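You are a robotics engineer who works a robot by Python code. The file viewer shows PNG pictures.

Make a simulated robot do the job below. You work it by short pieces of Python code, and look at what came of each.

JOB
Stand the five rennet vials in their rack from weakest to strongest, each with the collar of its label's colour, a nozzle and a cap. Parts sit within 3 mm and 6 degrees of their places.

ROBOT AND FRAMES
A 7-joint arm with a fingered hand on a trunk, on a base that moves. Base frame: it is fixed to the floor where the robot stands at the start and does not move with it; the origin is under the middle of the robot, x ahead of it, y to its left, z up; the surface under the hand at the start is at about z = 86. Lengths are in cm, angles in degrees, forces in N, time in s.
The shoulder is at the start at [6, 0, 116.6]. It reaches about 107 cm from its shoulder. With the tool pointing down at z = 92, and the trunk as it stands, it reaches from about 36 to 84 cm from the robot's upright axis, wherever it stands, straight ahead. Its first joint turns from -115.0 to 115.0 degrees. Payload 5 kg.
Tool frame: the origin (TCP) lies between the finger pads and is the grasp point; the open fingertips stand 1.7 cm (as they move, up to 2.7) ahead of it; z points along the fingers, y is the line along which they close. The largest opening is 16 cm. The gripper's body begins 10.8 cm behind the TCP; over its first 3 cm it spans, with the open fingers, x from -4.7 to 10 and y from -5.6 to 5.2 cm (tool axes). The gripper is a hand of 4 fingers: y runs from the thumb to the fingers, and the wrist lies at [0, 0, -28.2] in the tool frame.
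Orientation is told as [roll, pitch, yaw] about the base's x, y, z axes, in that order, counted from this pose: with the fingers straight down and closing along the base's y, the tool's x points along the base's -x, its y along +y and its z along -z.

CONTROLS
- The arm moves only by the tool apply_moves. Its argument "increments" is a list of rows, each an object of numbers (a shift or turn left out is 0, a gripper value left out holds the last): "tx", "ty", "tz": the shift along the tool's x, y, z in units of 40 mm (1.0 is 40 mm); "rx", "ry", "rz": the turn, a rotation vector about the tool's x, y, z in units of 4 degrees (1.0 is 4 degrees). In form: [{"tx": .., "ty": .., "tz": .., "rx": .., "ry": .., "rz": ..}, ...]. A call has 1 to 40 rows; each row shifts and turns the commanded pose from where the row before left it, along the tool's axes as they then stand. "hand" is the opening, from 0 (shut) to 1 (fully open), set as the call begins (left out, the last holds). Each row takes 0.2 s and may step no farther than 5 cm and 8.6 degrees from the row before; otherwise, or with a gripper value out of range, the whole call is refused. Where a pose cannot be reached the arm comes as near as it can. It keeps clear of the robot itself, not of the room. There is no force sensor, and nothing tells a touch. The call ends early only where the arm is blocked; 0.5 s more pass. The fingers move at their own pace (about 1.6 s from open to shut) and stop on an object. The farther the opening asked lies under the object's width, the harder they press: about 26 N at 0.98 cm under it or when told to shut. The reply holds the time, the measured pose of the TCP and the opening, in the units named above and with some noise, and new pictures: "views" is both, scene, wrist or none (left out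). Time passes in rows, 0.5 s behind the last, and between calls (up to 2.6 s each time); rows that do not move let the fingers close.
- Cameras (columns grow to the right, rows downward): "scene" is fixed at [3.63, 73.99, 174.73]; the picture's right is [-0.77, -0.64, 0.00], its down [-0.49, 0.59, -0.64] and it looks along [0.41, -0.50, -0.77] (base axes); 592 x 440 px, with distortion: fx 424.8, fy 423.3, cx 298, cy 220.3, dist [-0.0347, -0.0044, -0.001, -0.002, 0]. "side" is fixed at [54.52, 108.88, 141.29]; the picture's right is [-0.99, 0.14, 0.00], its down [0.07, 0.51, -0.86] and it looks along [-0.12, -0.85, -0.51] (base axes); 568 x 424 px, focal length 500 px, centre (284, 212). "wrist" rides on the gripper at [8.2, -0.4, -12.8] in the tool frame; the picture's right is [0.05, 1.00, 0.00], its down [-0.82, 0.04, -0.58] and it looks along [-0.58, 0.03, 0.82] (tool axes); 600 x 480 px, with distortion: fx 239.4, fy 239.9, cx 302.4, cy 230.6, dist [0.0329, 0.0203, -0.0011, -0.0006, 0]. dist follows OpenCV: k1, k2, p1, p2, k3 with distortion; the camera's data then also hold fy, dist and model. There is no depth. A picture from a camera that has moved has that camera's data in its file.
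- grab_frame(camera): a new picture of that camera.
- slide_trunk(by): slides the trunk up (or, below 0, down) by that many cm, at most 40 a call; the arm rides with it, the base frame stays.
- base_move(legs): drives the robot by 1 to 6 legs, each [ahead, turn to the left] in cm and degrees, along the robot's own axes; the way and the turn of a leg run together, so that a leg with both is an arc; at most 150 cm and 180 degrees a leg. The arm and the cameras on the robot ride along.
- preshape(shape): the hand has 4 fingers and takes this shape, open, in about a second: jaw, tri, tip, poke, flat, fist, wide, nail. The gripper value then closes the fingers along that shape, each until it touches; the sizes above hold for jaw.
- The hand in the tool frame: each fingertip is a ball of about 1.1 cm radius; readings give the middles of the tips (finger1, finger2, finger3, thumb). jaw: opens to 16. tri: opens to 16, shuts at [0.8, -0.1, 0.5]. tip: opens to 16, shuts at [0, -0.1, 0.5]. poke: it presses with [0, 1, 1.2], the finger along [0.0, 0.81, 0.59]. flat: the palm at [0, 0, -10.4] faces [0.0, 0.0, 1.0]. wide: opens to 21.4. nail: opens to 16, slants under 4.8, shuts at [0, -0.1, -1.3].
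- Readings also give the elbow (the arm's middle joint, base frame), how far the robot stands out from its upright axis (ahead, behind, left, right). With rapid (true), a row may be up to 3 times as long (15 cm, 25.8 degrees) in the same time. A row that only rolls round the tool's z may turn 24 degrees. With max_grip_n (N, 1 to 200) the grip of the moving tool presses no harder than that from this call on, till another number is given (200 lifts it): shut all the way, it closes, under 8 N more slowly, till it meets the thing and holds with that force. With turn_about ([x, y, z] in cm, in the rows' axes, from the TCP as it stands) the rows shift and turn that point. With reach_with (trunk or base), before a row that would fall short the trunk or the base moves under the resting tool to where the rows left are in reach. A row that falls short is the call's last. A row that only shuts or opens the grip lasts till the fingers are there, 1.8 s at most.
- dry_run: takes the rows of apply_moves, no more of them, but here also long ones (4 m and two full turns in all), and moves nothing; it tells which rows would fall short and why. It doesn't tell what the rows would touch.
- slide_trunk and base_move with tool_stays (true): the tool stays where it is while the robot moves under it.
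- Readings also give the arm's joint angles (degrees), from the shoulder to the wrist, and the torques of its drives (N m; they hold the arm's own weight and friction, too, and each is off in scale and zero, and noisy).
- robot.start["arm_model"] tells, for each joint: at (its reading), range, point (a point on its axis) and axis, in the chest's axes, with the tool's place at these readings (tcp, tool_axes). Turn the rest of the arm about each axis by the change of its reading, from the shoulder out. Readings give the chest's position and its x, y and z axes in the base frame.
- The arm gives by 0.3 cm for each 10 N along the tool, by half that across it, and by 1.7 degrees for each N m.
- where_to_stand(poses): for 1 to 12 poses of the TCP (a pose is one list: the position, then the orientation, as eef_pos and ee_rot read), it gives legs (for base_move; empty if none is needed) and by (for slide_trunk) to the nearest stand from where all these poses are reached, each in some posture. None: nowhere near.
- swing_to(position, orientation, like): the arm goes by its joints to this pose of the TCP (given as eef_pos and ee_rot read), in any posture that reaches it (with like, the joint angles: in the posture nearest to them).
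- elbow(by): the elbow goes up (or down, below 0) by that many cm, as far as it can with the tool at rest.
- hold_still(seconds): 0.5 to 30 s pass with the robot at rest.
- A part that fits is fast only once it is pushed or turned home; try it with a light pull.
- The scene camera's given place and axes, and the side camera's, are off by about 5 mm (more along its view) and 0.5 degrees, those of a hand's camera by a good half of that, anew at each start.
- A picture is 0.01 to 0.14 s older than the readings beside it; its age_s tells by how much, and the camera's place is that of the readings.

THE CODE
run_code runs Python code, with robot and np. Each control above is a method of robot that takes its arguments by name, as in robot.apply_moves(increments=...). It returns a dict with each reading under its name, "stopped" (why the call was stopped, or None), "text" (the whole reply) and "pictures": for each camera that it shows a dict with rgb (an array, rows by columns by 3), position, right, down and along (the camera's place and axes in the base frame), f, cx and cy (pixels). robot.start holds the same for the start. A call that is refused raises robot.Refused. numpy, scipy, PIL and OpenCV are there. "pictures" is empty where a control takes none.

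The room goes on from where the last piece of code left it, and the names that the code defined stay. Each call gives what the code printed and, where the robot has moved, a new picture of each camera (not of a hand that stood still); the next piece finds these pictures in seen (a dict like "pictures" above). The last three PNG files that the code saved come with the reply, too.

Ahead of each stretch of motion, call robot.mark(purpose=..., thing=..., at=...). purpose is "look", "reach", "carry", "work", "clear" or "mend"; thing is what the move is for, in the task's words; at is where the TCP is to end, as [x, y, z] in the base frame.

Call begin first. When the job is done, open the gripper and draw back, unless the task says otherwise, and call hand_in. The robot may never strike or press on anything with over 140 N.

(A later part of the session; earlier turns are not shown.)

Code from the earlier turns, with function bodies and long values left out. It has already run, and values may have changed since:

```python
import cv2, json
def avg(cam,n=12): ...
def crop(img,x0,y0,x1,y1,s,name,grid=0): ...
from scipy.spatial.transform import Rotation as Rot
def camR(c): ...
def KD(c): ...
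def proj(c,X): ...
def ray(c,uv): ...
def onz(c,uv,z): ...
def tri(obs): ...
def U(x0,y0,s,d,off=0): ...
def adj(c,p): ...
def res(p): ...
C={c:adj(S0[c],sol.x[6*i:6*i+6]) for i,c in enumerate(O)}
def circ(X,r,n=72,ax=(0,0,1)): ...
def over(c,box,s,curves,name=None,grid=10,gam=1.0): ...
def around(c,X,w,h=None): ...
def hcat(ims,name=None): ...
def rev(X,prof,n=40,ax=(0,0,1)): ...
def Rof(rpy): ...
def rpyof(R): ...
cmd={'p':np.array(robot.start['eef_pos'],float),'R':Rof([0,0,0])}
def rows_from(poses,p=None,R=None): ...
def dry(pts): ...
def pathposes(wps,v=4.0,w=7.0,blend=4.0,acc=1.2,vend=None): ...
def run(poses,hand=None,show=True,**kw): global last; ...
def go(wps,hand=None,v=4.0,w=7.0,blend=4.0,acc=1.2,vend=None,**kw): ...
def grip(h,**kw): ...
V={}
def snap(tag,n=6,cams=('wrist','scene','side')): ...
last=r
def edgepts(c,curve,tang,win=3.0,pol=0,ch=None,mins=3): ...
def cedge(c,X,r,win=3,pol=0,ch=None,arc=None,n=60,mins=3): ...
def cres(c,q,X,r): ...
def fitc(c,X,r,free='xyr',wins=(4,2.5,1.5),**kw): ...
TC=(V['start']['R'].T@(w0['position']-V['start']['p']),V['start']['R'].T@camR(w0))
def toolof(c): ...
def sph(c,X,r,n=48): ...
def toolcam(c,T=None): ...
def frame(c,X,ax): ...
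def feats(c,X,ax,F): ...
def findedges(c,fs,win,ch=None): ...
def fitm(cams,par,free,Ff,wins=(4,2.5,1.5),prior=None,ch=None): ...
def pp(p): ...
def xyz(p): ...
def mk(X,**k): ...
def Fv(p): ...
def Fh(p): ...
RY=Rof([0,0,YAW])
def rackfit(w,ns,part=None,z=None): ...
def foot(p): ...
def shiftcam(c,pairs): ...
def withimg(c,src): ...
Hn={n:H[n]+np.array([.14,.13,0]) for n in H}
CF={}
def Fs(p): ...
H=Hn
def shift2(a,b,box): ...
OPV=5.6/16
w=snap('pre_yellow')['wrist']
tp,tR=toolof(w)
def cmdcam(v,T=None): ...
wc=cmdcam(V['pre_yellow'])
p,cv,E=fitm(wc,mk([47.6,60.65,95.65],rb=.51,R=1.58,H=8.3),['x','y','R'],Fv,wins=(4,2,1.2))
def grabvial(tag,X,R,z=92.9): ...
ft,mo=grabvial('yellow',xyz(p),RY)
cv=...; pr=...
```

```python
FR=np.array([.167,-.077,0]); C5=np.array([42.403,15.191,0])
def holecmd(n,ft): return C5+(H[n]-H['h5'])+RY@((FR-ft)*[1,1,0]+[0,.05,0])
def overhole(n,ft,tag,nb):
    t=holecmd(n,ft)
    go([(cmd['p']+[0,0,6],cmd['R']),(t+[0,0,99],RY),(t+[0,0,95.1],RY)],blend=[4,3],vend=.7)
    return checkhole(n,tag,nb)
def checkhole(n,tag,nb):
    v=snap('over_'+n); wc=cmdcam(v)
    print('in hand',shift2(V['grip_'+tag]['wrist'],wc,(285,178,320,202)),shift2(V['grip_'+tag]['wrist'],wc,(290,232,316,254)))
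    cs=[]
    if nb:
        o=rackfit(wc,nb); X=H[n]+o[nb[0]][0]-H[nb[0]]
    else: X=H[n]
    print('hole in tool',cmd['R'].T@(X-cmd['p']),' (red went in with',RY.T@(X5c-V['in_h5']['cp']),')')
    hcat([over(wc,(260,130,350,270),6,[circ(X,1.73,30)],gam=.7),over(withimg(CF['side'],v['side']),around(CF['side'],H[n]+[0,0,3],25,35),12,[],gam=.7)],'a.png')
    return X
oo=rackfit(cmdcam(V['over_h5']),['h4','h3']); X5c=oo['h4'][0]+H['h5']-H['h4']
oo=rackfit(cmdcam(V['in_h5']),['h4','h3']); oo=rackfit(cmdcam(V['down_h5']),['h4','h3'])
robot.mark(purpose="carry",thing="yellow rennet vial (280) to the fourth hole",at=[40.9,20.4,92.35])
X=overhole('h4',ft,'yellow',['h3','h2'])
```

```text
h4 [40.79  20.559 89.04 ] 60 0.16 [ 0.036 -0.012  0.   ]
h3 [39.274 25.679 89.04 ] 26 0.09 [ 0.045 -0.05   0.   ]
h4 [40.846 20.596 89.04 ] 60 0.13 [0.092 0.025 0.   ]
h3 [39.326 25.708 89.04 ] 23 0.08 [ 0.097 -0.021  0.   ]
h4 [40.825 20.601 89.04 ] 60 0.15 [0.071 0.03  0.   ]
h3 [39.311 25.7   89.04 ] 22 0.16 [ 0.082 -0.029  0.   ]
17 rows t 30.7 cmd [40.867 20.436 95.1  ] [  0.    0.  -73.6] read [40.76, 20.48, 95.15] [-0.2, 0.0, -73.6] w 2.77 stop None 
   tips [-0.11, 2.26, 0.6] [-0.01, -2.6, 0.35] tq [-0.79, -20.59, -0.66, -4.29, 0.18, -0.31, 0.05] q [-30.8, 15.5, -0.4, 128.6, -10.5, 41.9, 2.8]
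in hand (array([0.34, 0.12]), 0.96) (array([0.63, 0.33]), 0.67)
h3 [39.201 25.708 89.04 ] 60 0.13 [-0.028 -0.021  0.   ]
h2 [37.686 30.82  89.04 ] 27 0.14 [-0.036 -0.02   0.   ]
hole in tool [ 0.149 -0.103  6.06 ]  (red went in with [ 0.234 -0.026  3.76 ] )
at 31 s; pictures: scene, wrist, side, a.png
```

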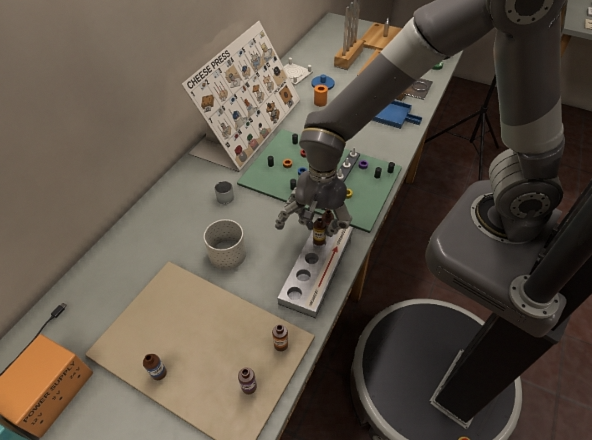

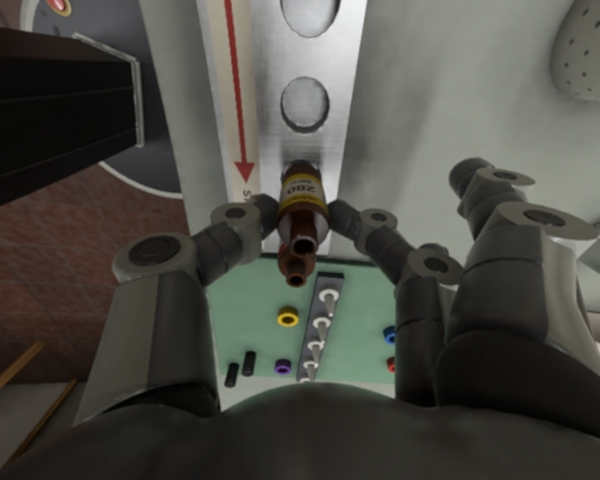

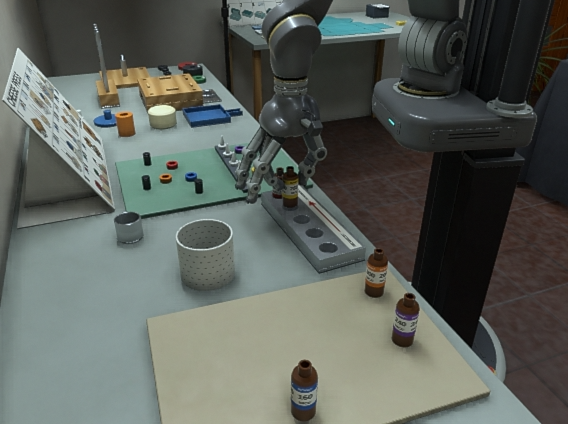

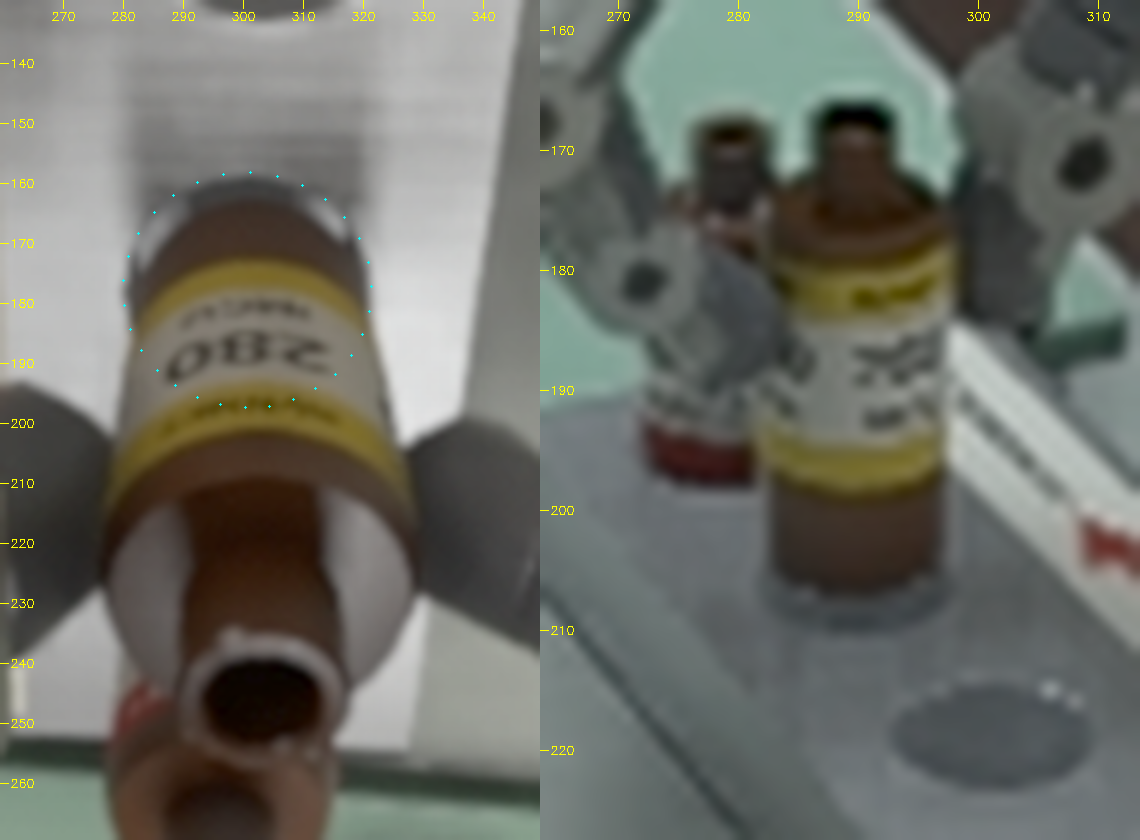

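```python
def setvial(n,tag,dxy,z=92.35):
    p1=cmd['p']+cmd['R']@[dxy[0],dxy[1],0]
    go([(p1+[0,0,-.3],cmd['R']),(np.r_[p1[:2],z],cmd['R'])],v=.8,acc=.4,vend=.25,blend=.15)
    wc=snap('down_'+n)['wrist']
    a=shift2(V['over_'+n]['wrist'],wc,(285,178,320,202));b=shift2(V['over_'+n]['wrist'],wc,(290,232,316,254));print('in hand',a,b)
    return max(np.abs(a[0]).max(),np.abs(b[0]).max())<2
def tovial(tag,X,label,R=RY):
    robot.mark(purpose="reach",thing=label,at=[X[0],X[1],92.9])
    t=np.array([X[0],X[1],0])-R@[.08,.02,0]
    go([(np.r_[cmd['p'][:2],101],cmd['R']),(t+[0,0,101],R),(t+[0,0,98.2],R)],blend=[4,2.8])
    wc=cmdcam(snap('pre_'+tag))
    p,cv,E=fitm(wc,mk([X[0],X[1],95.65],rb=.51,R=1.6,H=8.3),['x','y','R'],Fv,wins=(4,2,1.2)); print(pp(p),cmd['R'].T@(xyz(p)-cmd['p']))
    over(wc,(250,120,360,230),7,cv[0],'a.png',gam=.7); return p
if setvial('h4','yellow',(0,-.05)):
    robot.mark(purpose="clear",thing="yellow rennet vial (280)",at=[40.9,20.4,99])
    grip(OPV); snap('rel_h4')
    p=tovial('purple',(29.9,58.15),"purple rennet vial (240)")
```

```text
6 rows t 32.2 cmd [40.819 20.422 92.35 ] [  0.    0.  -73.6] read [40.66, 20.42, 92.47] [-0.1, 0.0, -73.6] w 2.77 stop None 
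   tips [-0.11, 2.26, 0.6] [-0.01, -2.6, 0.35] tq [-0.58, -19.89, -0.44, -3.89, 0.27, -0.32, 0.05] q [-30.7, 18.8, -0.3, 129.4, -9.2, 37.0, 4.3]
in hand (array([-0.16,  0.3 ]), 0.84) (array([-0.11,  0.12]), 0.99)
1 rows t 33.6 cmd [40.819 20.422 92.35 ] [  0.    0.  -73.6] read [40.66, 20.42, 92.45] [-0.1, 0.0, -73.6] w 5.59 stop None 
   tips [0.01, 3.83, 0.58] [0.01, -4.02, 0.39] tq [-0.7, -20.79, -0.65, -3.77, 0.2, -0.22, -0.03] q [-30.7, 18.8, -0.3, 129.4, -9.2, 36.9, 4.3]
16 rows t 37.3 cmd [29.903 58.068 98.2  ] [  0.    0.  -73.6] read [29.92, 58.09, 98.25] [-0.1, 0.0, -73.6] w 5.61 stop None 
   tips [0.01, 3.83, 0.58] [0.01, -4.02, 0.39] tq [-0.28, -33.92, 0.49, -6.2, 0.22, -0.27, 0.03] q [-62.9, 39.4, 6.9, 83.2, -23.7, 67.9, 35.9]
numpy/_core/fromnumeric.py:3860: RuntimeWarning: Mean of empty slice.
  return _methods._mean(a, axis=axis, dtype=dtype,
numpy/_core/_methods.py:144: RuntimeWarning: invalid value encountered in scalar divide
  ret = ret.dtype.type(ret / rcount)
x=29.900 y=58.150 z=95.650 rb=0.510 R=1.600 H=8.300 res=nan n=0.000 [0.08 0.02 2.55]
at 37 s; pictures: scene, wrist, side, a.png
```

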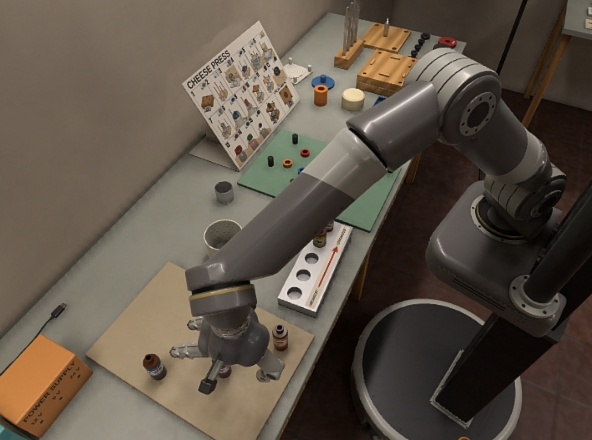

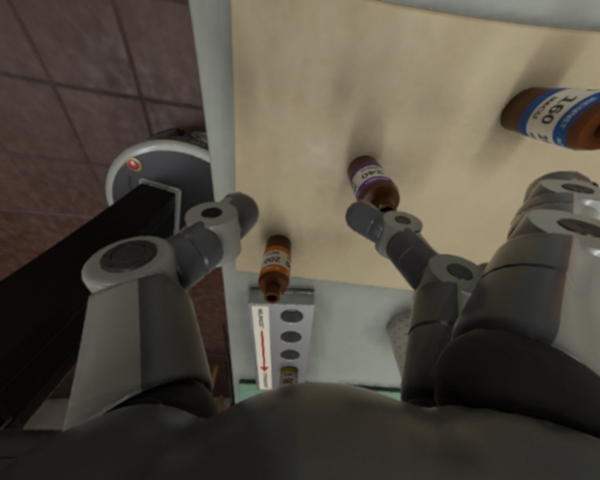

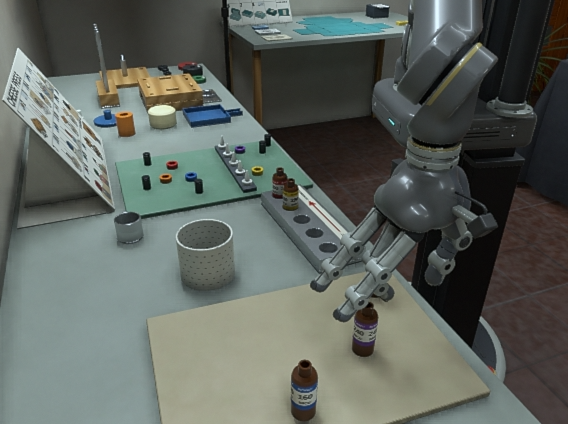

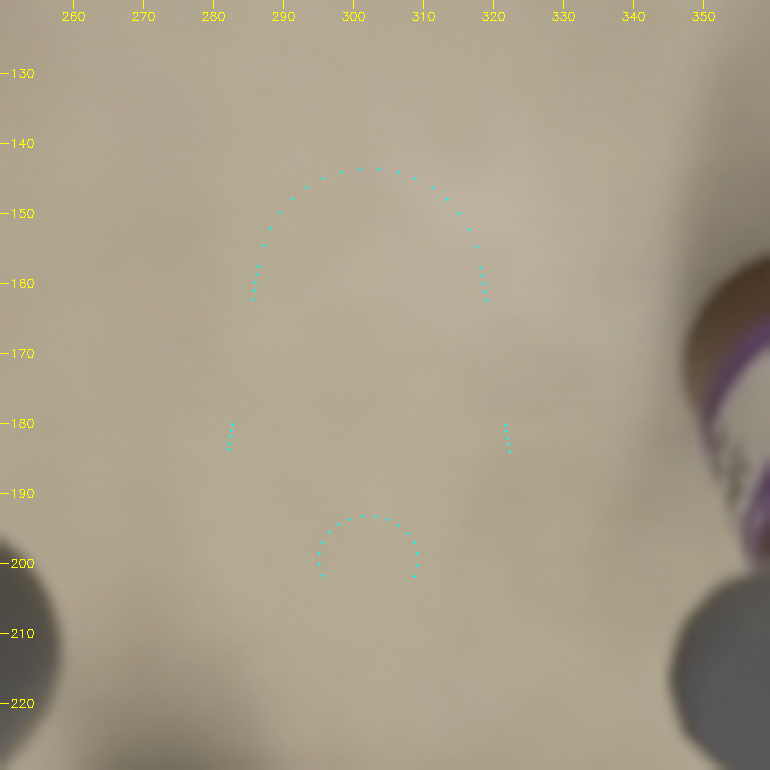

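```python
hcat([crop(V[t]['side']['rgb'],280,230,450,424,2,None) for t in('over_h4','down_h4','rel_h4','pre_purple')],'a.png')
def diffimg(a,b): return np.clip(np.abs(a['rgb'].astype(int)-b['rgb'].astype(int))*3,0,255).astype(np.uint8)
hcat([diffimg(V['rel_h4'][c],V['pre_purple'][c]) for c in('scene','side')],'b.png')
v=V['pre_purple'];wc=cmdcam(v)
print(onz(wc,(362,156),87.35),onz(C['side'],(364,356),87.35))
X=np.array([36.0,59.,95.65])
p,cv,E=fitm([wc,withimg(C['side'],v['side'])],mk(X,rb=.51,R=1.6,H=8.3),['x','y'],Fs,wins=(7,4,2,1.2)); print(pp(p))
hcat([over(wc,(330,140,430,240),6,cv[0]+rev(xyz(p),[(.8,0)]),gam=.7),over(withimg(C['side'],v['side']),(335,285,395,365),8,cv[1]+rev(xyz(p),[(.8,0)]),gam=.7)],'c.png');
```

```text
[35.335 60.488 87.35 ] [36.256 60.274 87.35 ]
x=36.123 y=59.160 z=95.650 rb=0.510 R=1.600 H=8.300 res=0.347 n=40.000
at 37 s; pictures: a.png, b.png, c.png
```

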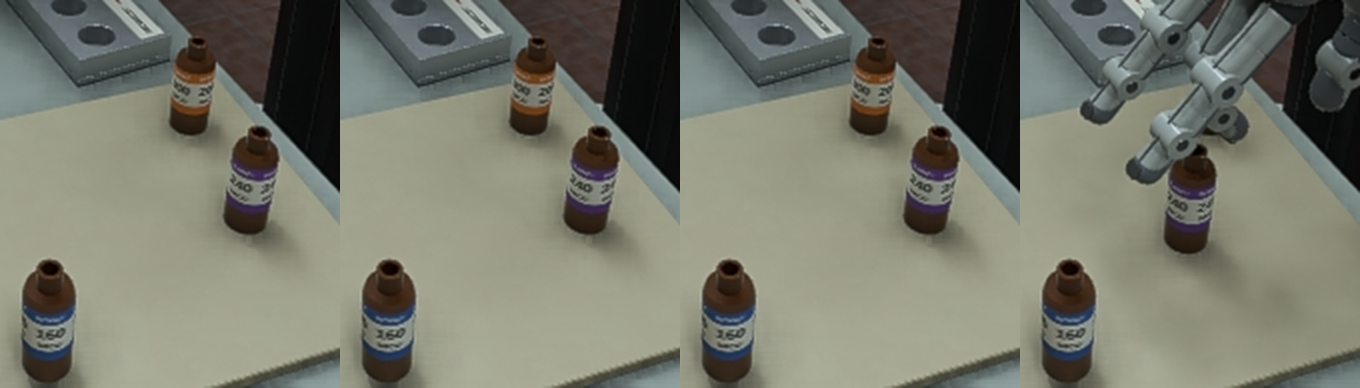

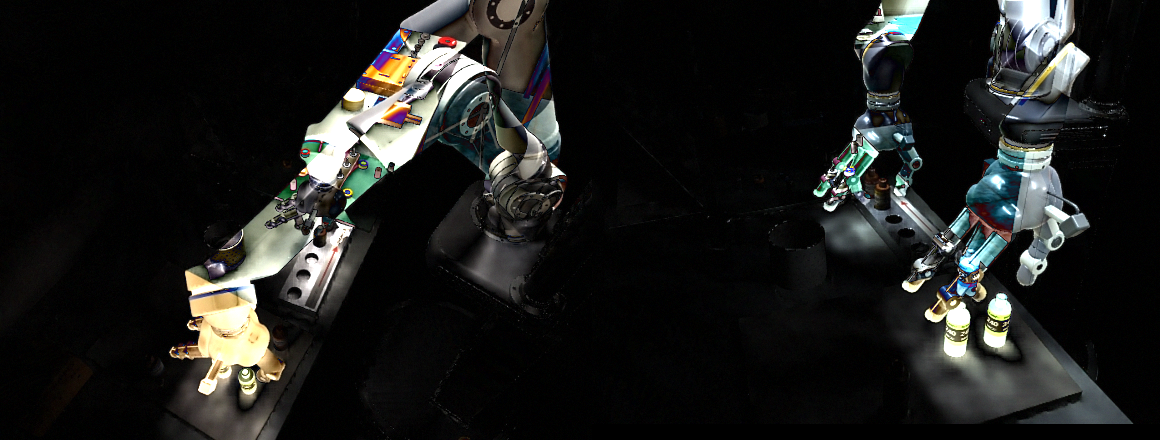

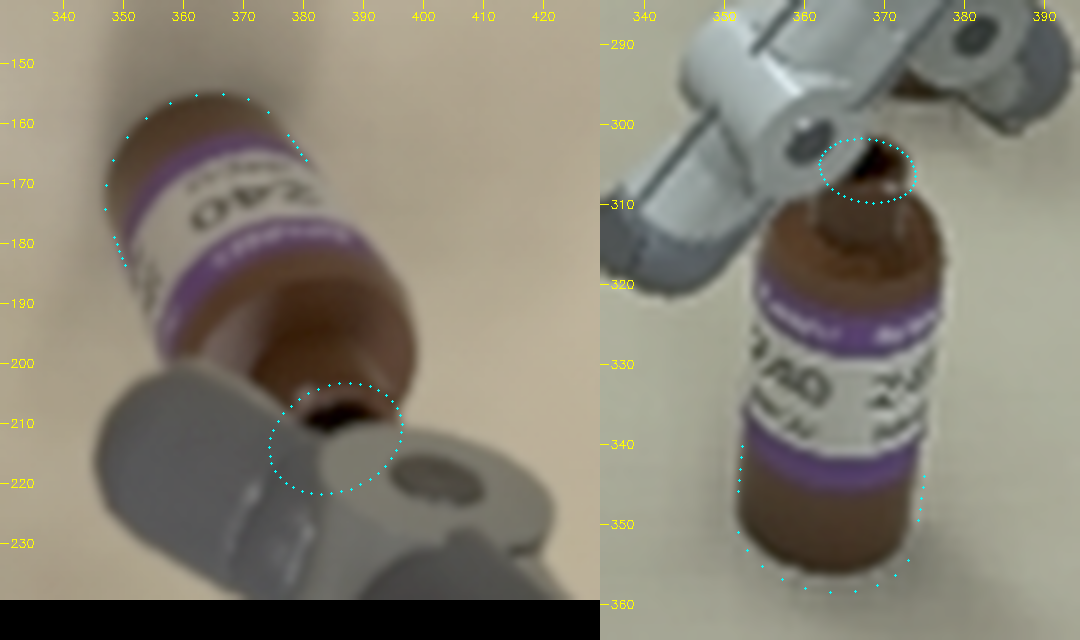

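```python
robot.mark(purpose="reach",thing="purple rennet vial (240)",at=[36.1,59.1,92.9])
RP=Rof([0,0,-85]); X=xyz(p); t=np.array([X[0],X[1],0])-RP@[.08,.02,0]
go([((cmd['p']+t)/2*[1,1,0]+[0,0,99.2],Rof([0,0,-79.3])),(t+[0,0,98.2],RP)],blend=3,v=3)
def lookvial(tag,X):
    wc=cmdcam(snap('pre_'+tag))
    p,cv,E=fitm(wc,mk([X[0],X[1],95.65],rb=.51,R=1.6,H=8.3),['x','y','R'],Fv,wins=(4,2,1.2)); print(pp(p),cmd['R'].T@(xyz(p)-cmd['p']))
    over(wc,(250,120,360,230),7,cv[0],'a.png',gam=.7); return p
V['pre_purple0']=V['pre_purple']
p=lookvial('purple',X)
```

```text
5 rows t 38.8 cmd [36.11  59.078 98.2  ] [  0.   0. -85.] read [36.09, 59.25, 98.11] [0.0, 0.0, -85.0] w 5.61 stop None 
   tips [0.01, 3.83, 0.58] [0.01, -4.02, 0.39] tq [-0.67, -36.21, 0.1, -6.42, 0.17, -0.28, 0.02] q [-60.7, 44.4, 3.7, 74.1, -23.2, 72.6, 39.5]
x=36.103 y=59.131 z=95.650 rb=0.510 R=1.612 H=8.300 res=0.174 n=52.000 [ 0.053 -0.003  2.55 ]
at 39 s; pictures: scene, wrist, side, a.png
```

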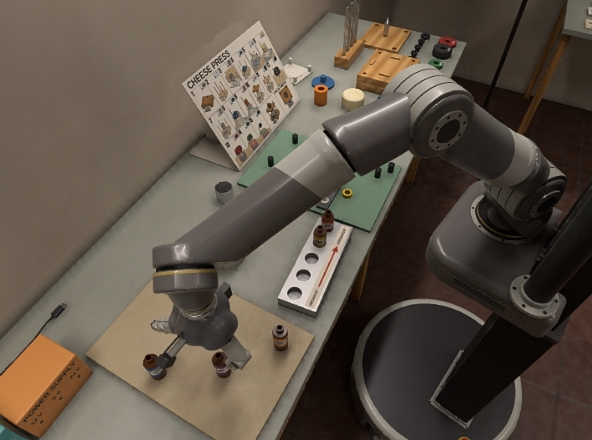

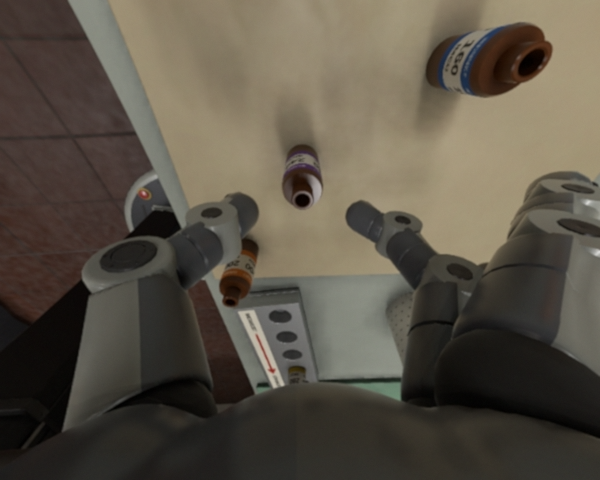

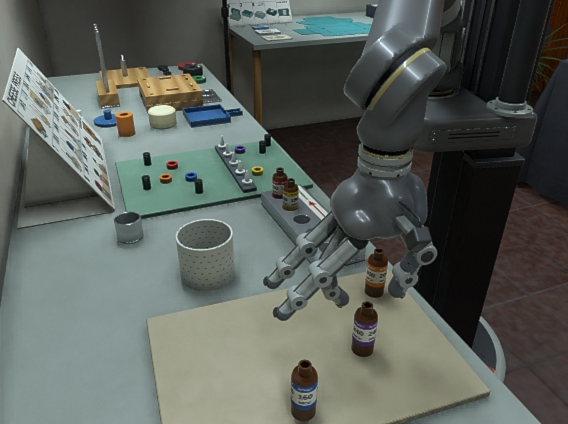

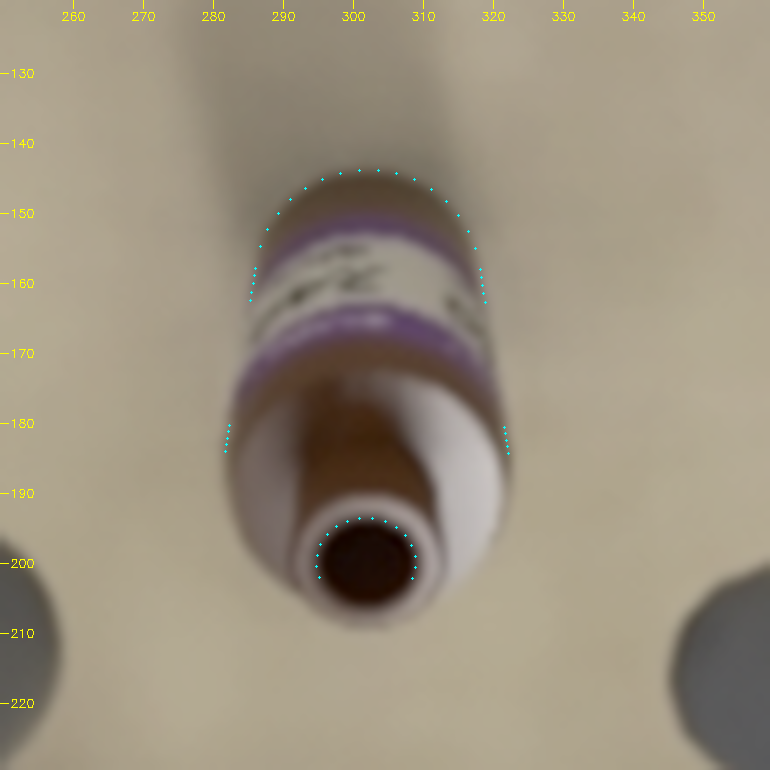

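```python
ft,mo=grabvial('purple',xyz(p),RP)
if 2.5<last['width']<3.1 and np.abs(ft[:2]).max()<.35:
    robot.mark(purpose="carry",thing="purple rennet vial (240) to the middle hole",at=[39.3,25.6,92.35])
    ft2=ft+[0,.05,0]
    X=overhole('h3',ft2,'purple',['h2','h1'])
```

```text
6 rows t 40.5 cmd [36.09  59.049 92.9  ] [  0.   0. -85.] read [36.08, 59.09, 92.91] [0.1, -0.1, -84.8] w 5.61 stop None 
   tips [0.01, 3.83, 0.58] [0.01, -4.02, 0.39] tq [-0.29, -36.65, -0.17, -5.94, 0.2, -0.32, 0.04] q [-60.7, 47.9, 3.9, 75.8, -21.5, 66.0, 42.1]
1 rows t 42.6 cmd [36.09  59.049 92.9  ] [  0.   0. -85.] read [36.08, 59.1, 92.89] [0.1, -0.1, -84.8] w 2.73 stop None 
   tips [0.01, 2.25, 0.64] [-0.02, -2.67, 0.46] tq [-0.32, -36.95, -0.13, -6.37, 0.14, -0.22, 0.02] q [-60.7, 47.9, 3.9, 75.9, -21.5, 66.0, 42.1]
x=36.148 y=59.140 z=95.650 rb=0.510 R=1.593 H=8.300 ax=0.008 ay=0.001 res=0.077 n=41.000 mouth [ 0.085  0.065 -2.75 ] foot [ 0.084 -0.002  5.55 ]
15 rows t 46.0 cmd [39.261 25.559 95.1  ] [  0.    0.  -73.6] read [39.19, 25.6, 95.14] [-0.1, 0.1, -73.6] w 2.73 stop None 
   tips [0.01, 2.25, 0.64] [-0.02, -2.67, 0.46] tq [-1.16, -21.85, -0.47, -4.28, 0.24, -0.28, 0.04] q [-34.8, 17.3, 3.2, 126.0, -12.6, 42.9, 11.5]
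in hand (array([0.09, 0.02]), 0.99) (array([0.51, 0.13]), 0.88)
h2 [37.73  30.837 89.04 ] 60 0.18 [ 0.008 -0.003  0.   ]
h1 [36.218 35.965 89.04 ] 27 0.12 [ 0.007 -0.022  0.   ]
hole in tool [0.167 0.024 6.06 ]  (red went in with [ 0.234 -0.026  3.76 ] )
at 46 s; pictures: scene, wrist, side, a.png
```

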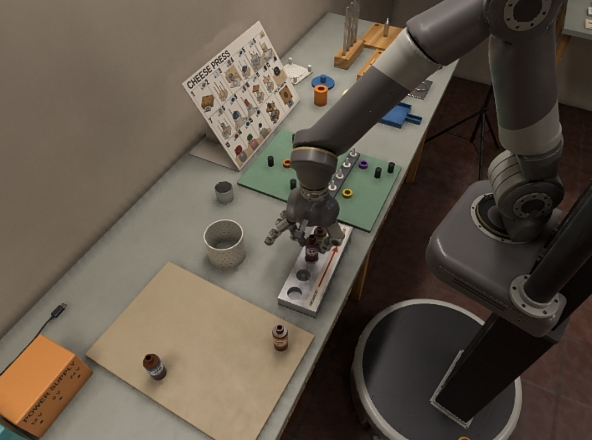

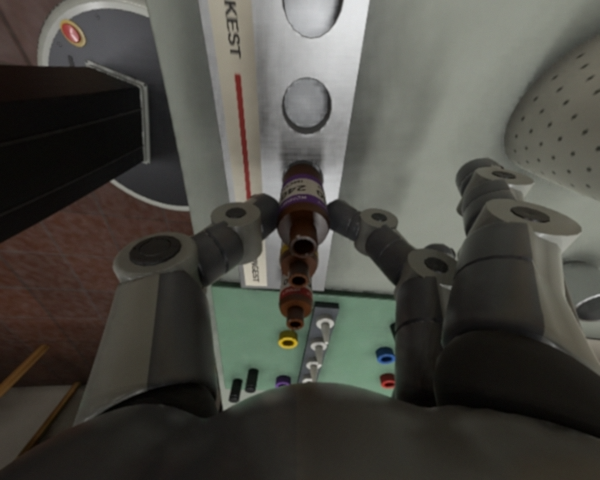

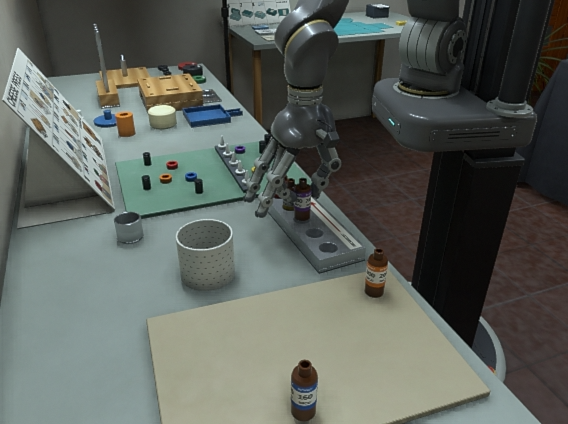

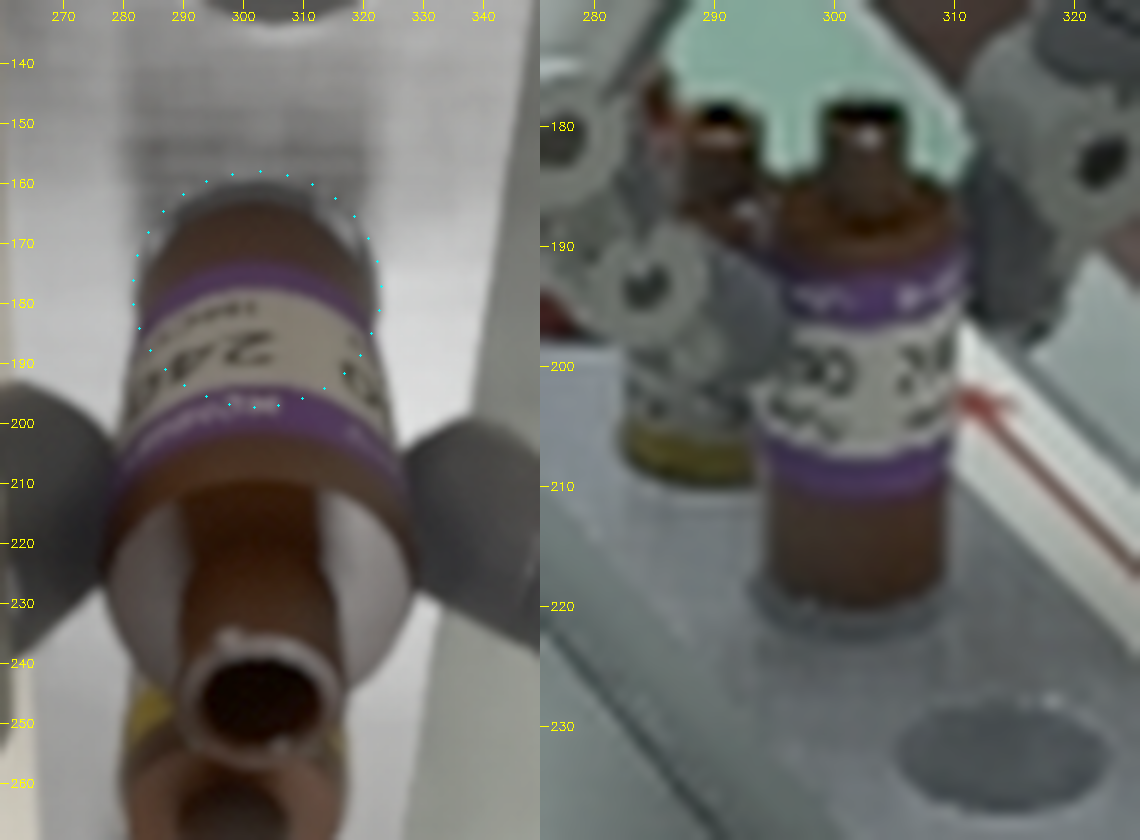

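```python
if setvial('h3','purple',(0,.02)):
    robot.mark(purpose="clear",thing="purple rennet vial (240)",at=[39.3,25.6,99])
    grip(OPV); snap('rel_h3')
    p=tovial('orange',(30.85,47.1),"orange rennet vial (200)")
```

```text
6 rows t 47.6 cmd [39.28  25.564 92.35 ] [  0.    0.  -73.6] read [39.16, 25.58, 92.59] [0.0, 0.1, -73.6] w 2.73 stop None 
   tips [0.01, 2.25, 0.64] [-0.02, -2.67, 0.46] tq [-1.08, -21.86, -0.3, -3.62, 0.22, -0.24, 0.08] q [-34.9, 20.4, 3.1, 126.7, -11.8, 38.3, 13.1]
in hand (array([-0.06,  0.3 ]), 0.95) (array([-0.31, -0.06]), 0.99)
1 rows t 49.3 cmd [39.28  25.564 92.35 ] [  0.    0.  -73.6] read [39.17, 25.59, 92.58] [0.0, 0.1, -73.6] w 5.54 stop None 
   tips [0.01, 3.8, 0.53] [0.01, -4.12, 0.43] tq [-0.61, -21.46, -0.38, -3.98, 0.21, -0.11, 0.0] q [-34.9, 20.4, 3.1, 126.7, -11.7, 38.3, 13.1]
12 rows t 52.1 cmd [30.853 47.018 98.2  ] [  0.    0.  -73.6] read [30.8, 46.99, 98.33] [-0.1, 0.0, -73.6] w 5.57 stop None 
   tips [0.01, 3.8, 0.53] [0.01, -4.12, 0.43] tq [0.16, -27.5, 0.72, -5.41, 0.25, -0.28, 0.02] q [-54.1, 27.1, 10.0, 104.3, -21.3, 57.5, 35.1]
x=30.770 y=47.175 z=95.650 rb=0.510 R=1.602 H=8.300 res=0.232 n=52.000 [ 0.175 -0.036  2.55 ]
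at 52 s; pictures: scene, wrist, side, a.png
```

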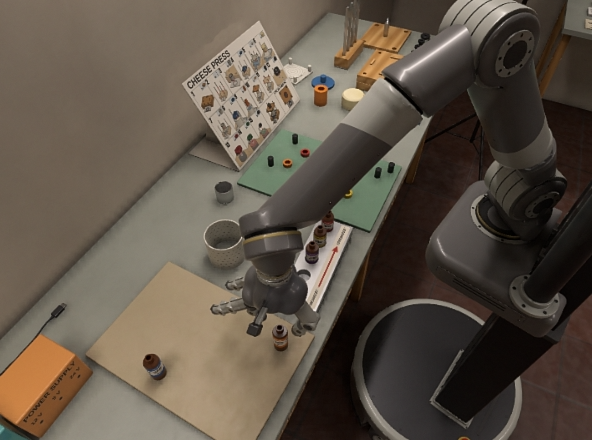

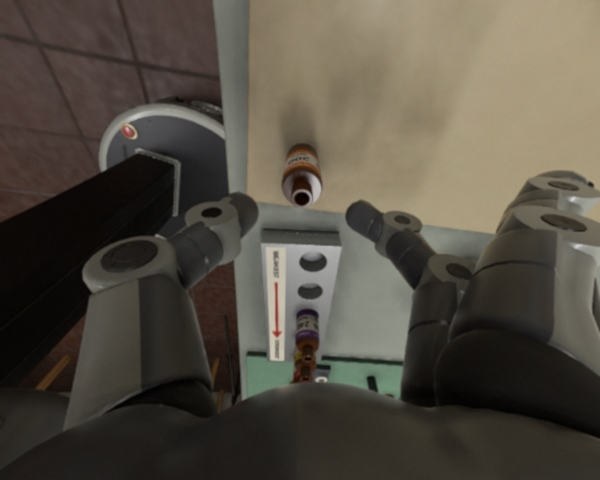

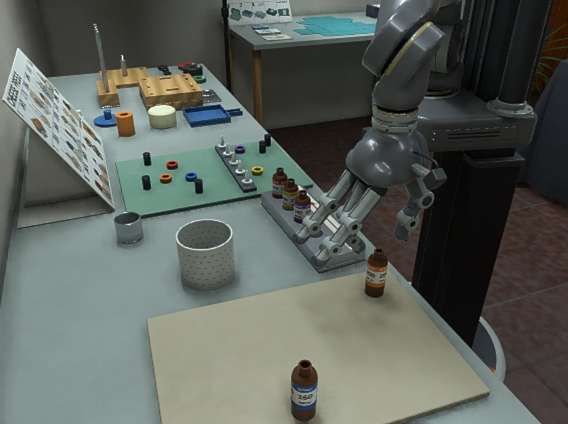

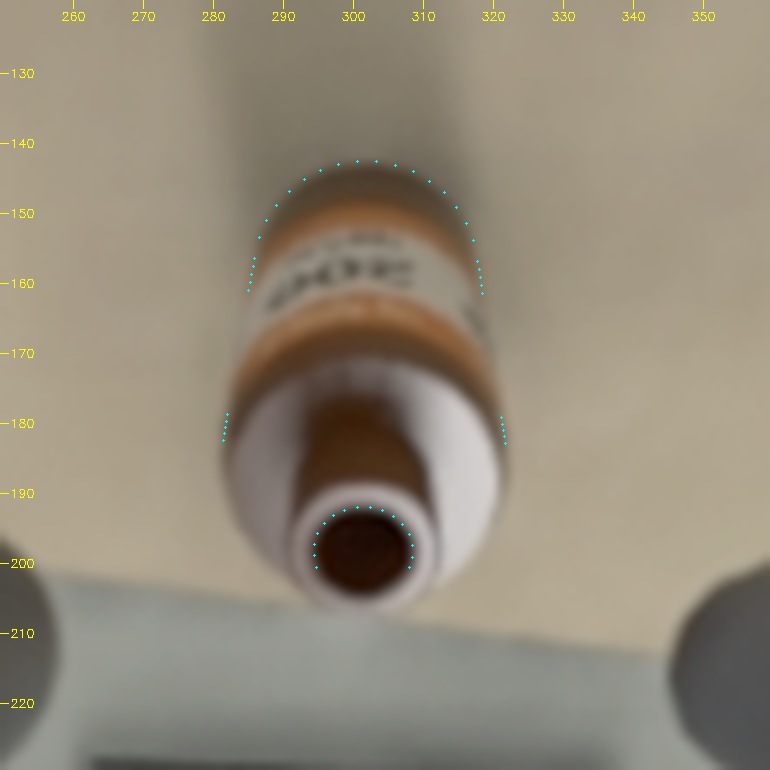

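```python
ft,mo=grabvial('orange',xyz(p),RY)
if 2.5<last['width']<3.1 and np.abs(ft[:2]).max()<.35:
    robot.mark(purpose="carry",thing="orange rennet vial (200) to the second hole",at=[37.7,30.7,92.35])
    X=overhole('h2',ft+[0,.04,0],'orange',['h1'])
```

```text
6 rows t 53.6 cmd [30.773 47.093 92.9  ] [  0.    0.  -73.6] read [30.64, 47.14, 92.95] [-0.1, 0.0, -73.6] w 5.57 stop None 
   tips [0.01, 3.8, 0.53] [0.01, -4.12, 0.43] tq [0.06, -29.1, 0.4, -4.76, 0.24, -0.3, 0.04] q [-54.7, 32.3, 9.4, 105.5, -20.4, 50.0, 38.5]
1 rows t 55.5 cmd [30.773 47.093 92.9  ] [  0.    0.  -73.6] read [30.65, 47.14, 92.97] [0.0, 0.1, -73.6] w 2.85 stop None 
   tips [0.03, 2.31, 0.65] [-0.05, -2.59, 0.3] tq [-0.5, -28.87, 0.58, -5.14, 0.22, -0.14, 0.01] q [-54.7, 32.2, 9.4, 105.6, -20.4, 50.0, 38.5]
x=30.792 y=46.995 z=95.650 rb=0.510 R=1.608 H=8.300 ax=0.012 ay=-0.005 res=0.095 n=41.000 mouth [-0.099 -0.01  -2.75 ] foot [-0.033 -0.092  5.549]
11 rows t 58.2 cmd [37.818 30.81  95.1  ] [  0.    0.  -73.6] read [37.74, 30.91, 95.16] [-0.1, 0.1, -73.5] w 2.82 stop None 
   tips [0.03, 2.31, 0.65] [-0.05, -2.59, 0.3] tq [-0.62, -23.32, -0.17, -4.37, 0.18, -0.23, 0.05] q [-37.8, 19.9, 7.1, 121.9, -15.4, 44.8, 19.3]
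in hand (array([ 0.23, -0.03]), 0.99) (array([ 0.03, -0.38]), 0.92)
h1 [36.149 36.073 89.04 ] 60 0.15 [-0.062  0.086  0.   ]
hole in tool [ 0.155 -0.119  6.06 ]  (red went in with [ 0.234 -0.026  3.76 ] )
at 58 s; pictures: scene, wrist, side, a.png
```

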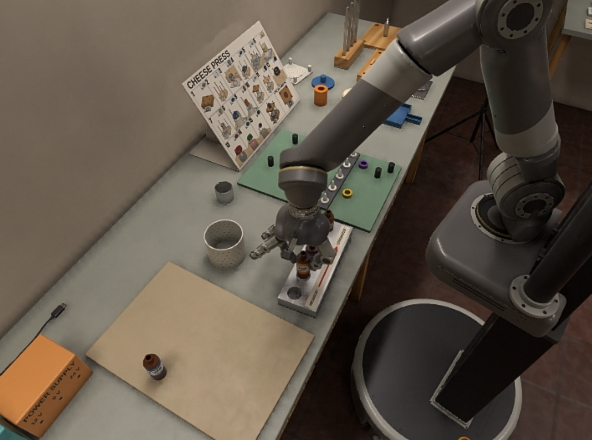

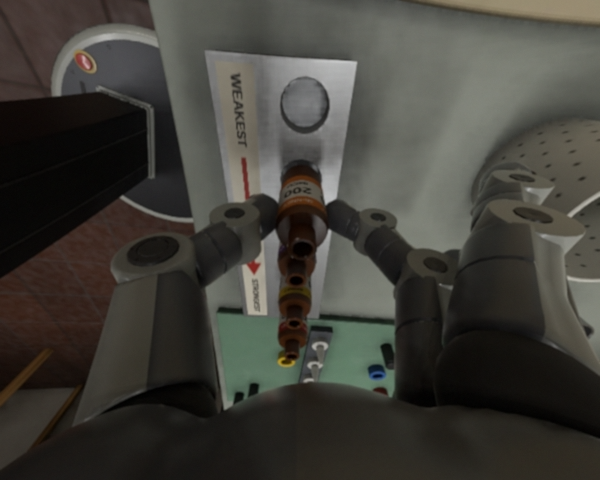

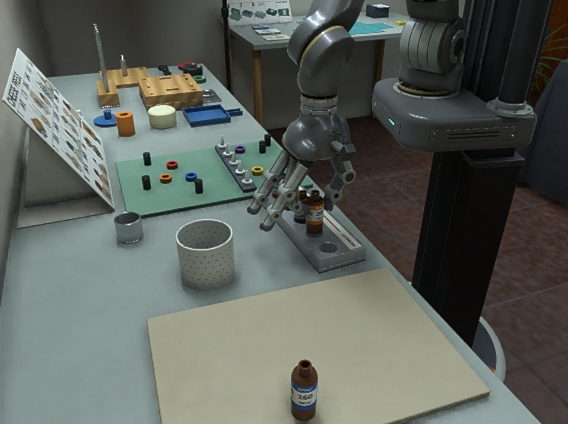

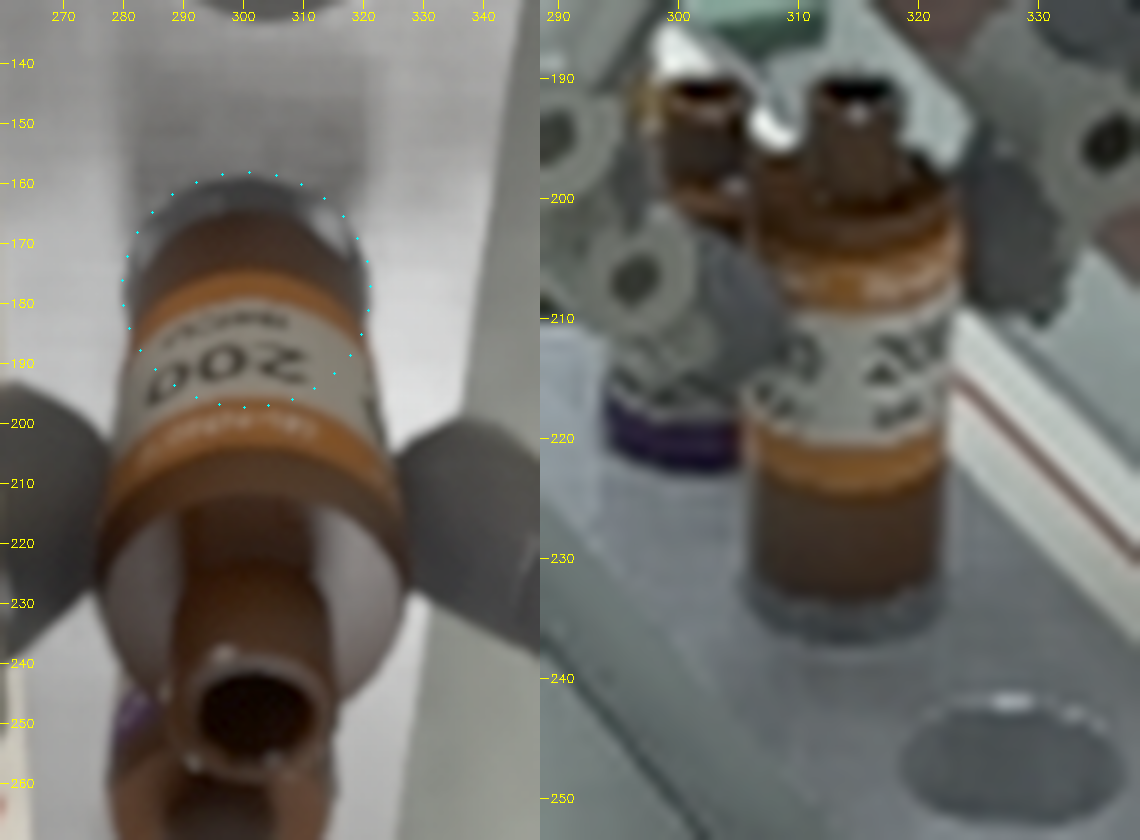

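```python
RB=RY@Rot.from_euler('y',15,degrees=True).as_matrix()
XB=np.array([46.35,68.2,92.4]); tb=XB-RB@[.08,.02,.5]
if setvial('h2','orange',(0.09,-.02)):
    robot.mark(purpose="clear",thing="orange rennet vial (200)",at=[37.8,30.9,99])
    grip(OPV); snap('rel_h2')
    robot.mark(purpose="reach",thing="blue rennet vial (160)",at=list(np.round(tb,1)))
    ps=pathposes([(np.r_[cmd['p'][:2],100.5],RY),(np.r_[tb[:2],100.5],RB),(np.r_[tb[:2],98.2],RB)],blend=[3.5,2.3])
    d=robot.dry_run(increments=rows_from(ps+[(tb,RB)])); print(d['text'])
    if 'every row' in d['text']:
        run(ps); p=lookvial('blue',XB)
        over(cmdcam(V['pre_blue']),(250,140,360,260),7,fitm(cmdcam(V['pre_blue']),p,['x','y'],Fv,wins=(1.2,))[1][0],'a.png',gam=.7)
```

```text
6 rows t 59.6 cmd [37.773 30.891 92.35 ] [  0.    0.  -73.6] read [37.68, 31.01, 92.37] [-0.1, 0.1, -73.6] w 2.82 stop None 
   tips [0.03, 2.31, 0.65] [-0.05, -2.59, 0.3] tq [-0.58, -22.46, -0.28, -4.18, 0.08, -0.29, 0.03] q [-38.4, 23.1, 6.8, 122.4, -15.0, 40.5, 21.4]
in hand (array([-0.25,  0.45]), 0.83) (array([0.1 , 0.11]), 0.97)
1 rows t 61.1 cmd [37.773 30.891 92.35 ] [  0.    0.  -73.6] read [37.71, 31.01, 92.33] [0.0, 0.1, -73.6] w 5.64 stop None 
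   tips [-0.01, 3.82, 0.6] [-0.04, -4.03, 0.38] tq [-0.48, -23.35, -0.07, -4.2, 0.21, -0.16, -0.01] q [-38.3, 23.1, 6.7, 122.4, -15.0, 40.4, 21.4]
every row is in reach
fingertips at the last pose, as now bent (base frame): [[57.0, 73.9, 94.7], [49.9, 69.2, 92.3], [58.6, 68.3, 93.1], [42.4, 67.0, 92.5]]
15 rows t 64.6 cmd [46.389 67.996 98.2  ] [ -0.   15.  -73.6] read [46.27, 68.03, 98.17] [-0.2, 14.9, -73.5] w 5.63 stop None 
   tips [-0.01, 3.82, 0.6] [-0.07, -4.15, 0.42] tq [0.07, -41.73, 1.2, -6.99, 0.51, -0.44, 0.02] q [-51.3, 60.2, 9.9, 46.2, -18.1, 76.5, 16.3]
x=46.473 y=68.280 z=95.650 rb=0.510 R=1.628 H=8.300 res=0.264 n=51.000 [-0.42   0.161  2.527]
at 65 s; pictures: scene, wrist, side, a.png
```

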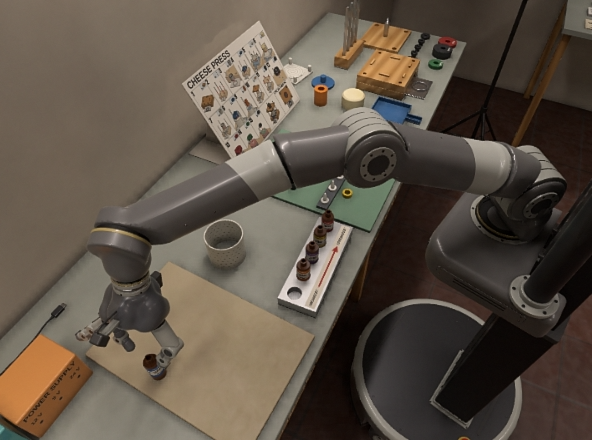

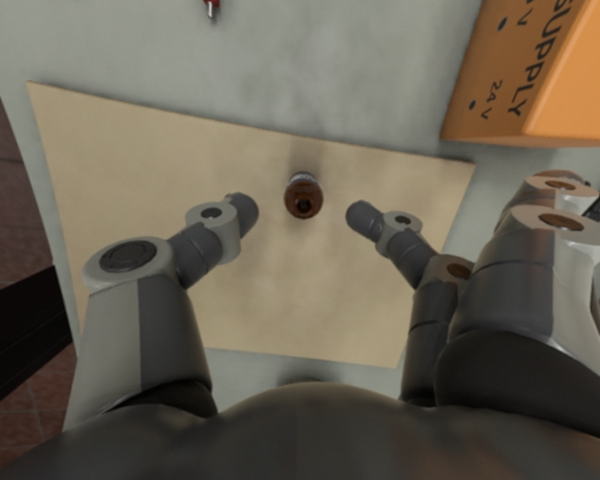

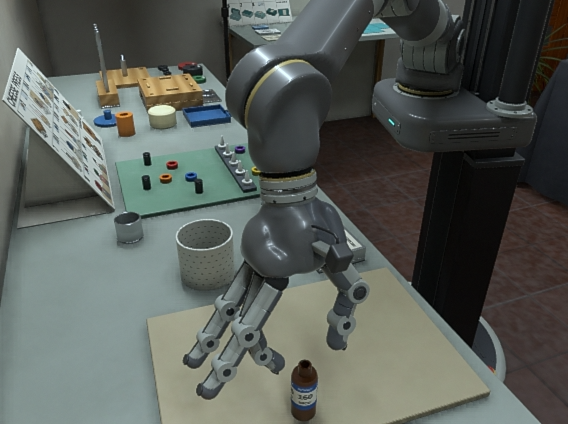

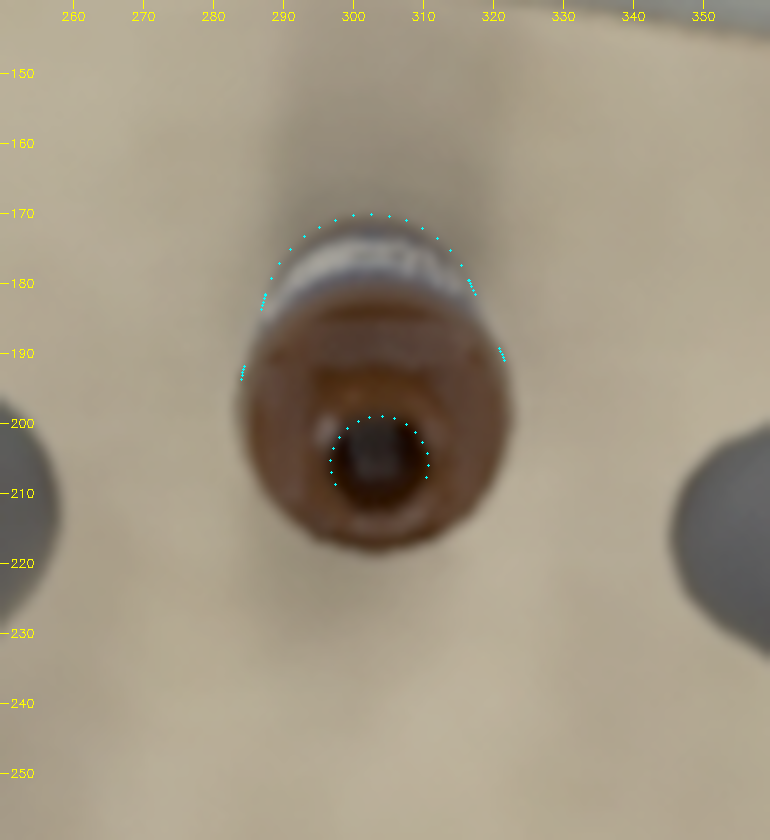

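```python
wc=cmdcam(V['pre_blue']); bc=onz(wc,(441,139),86.1); print('box corner',bc,tri([(wc,(524,132)),(C['scene'],(74,357))]))
XB=np.array([p['x'],p['y'],92.4]); tb=XB-RB@[.08,.02,.5]
if bc[1]>76:
    go([(tb,RB)],v=2.5,acc=.8); snap('at_blue',cams=('wrist',))
    grip(0,max_grip_n=14)
    wc=cmdcam(snap('grip_blue'))
    p,cv,E=fitm(wc,mk([XB[0],XB[1],95.65],rb=.51,R=1.6,H=8.3),['x','y','ax','ay'],Fh,wins=(2,1.5,1.2))
    print(pp(p),'mouth',RY.T@(xyz(p)-cmd['p']),'foot',RY.T@(foot(p)-cmd['p']))
    hcat([over(cmdcam(V['at_blue']),(240,160,370,280),5,cv[0],gam=.7),over(wc,(240,160,370,280),5,cv[0],gam=.7)],'a.png')
```

```text
box corner [58.475 77.232 86.1  ] [56.87  77.069 96.934]
6 rows t 66.2 cmd [46.512 68.076 92.862] [ -0.   15.  -73.6] read [46.32, 67.99, 92.96] [-0.2, 14.9, -73.5] w 5.63 stop None 
   tips [-0.01, 3.82, 0.6] [-0.07, -4.15, 0.42] tq [-0.22, -42.25, 1.33, -6.85, 0.53, -0.43, 0.0] q [-50.9, 63.4, 10.3, 48.0, -16.4, 70.4, 17.5]
1 rows t 68.3 cmd [46.512 68.076 92.862] [ -0.   15.  -73.6] read [46.32, 67.99, 92.97] [-0.1, 14.9, -73.5] w 2.93 stop None 
   tips [0.06, 2.23, 0.44] [-0.03, -2.67, 0.4] tq [-0.53, -41.96, 1.41, -7.26, 0.49, -0.34, -0.03] q [-50.9, 63.3, 10.3, 48.0, -16.4, 70.4, 17.6]
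x=46.313 y=68.338 z=95.650 rb=0.510 R=1.600 H=8.300 ax=-0.013 ay=-0.000 res=0.213 n=44.000 mouth [ 0.308 -0.117 -2.788] foot [ 0.279 -0.015  5.512]
at 68 s; pictures: scene, wrist, side, a.png
```

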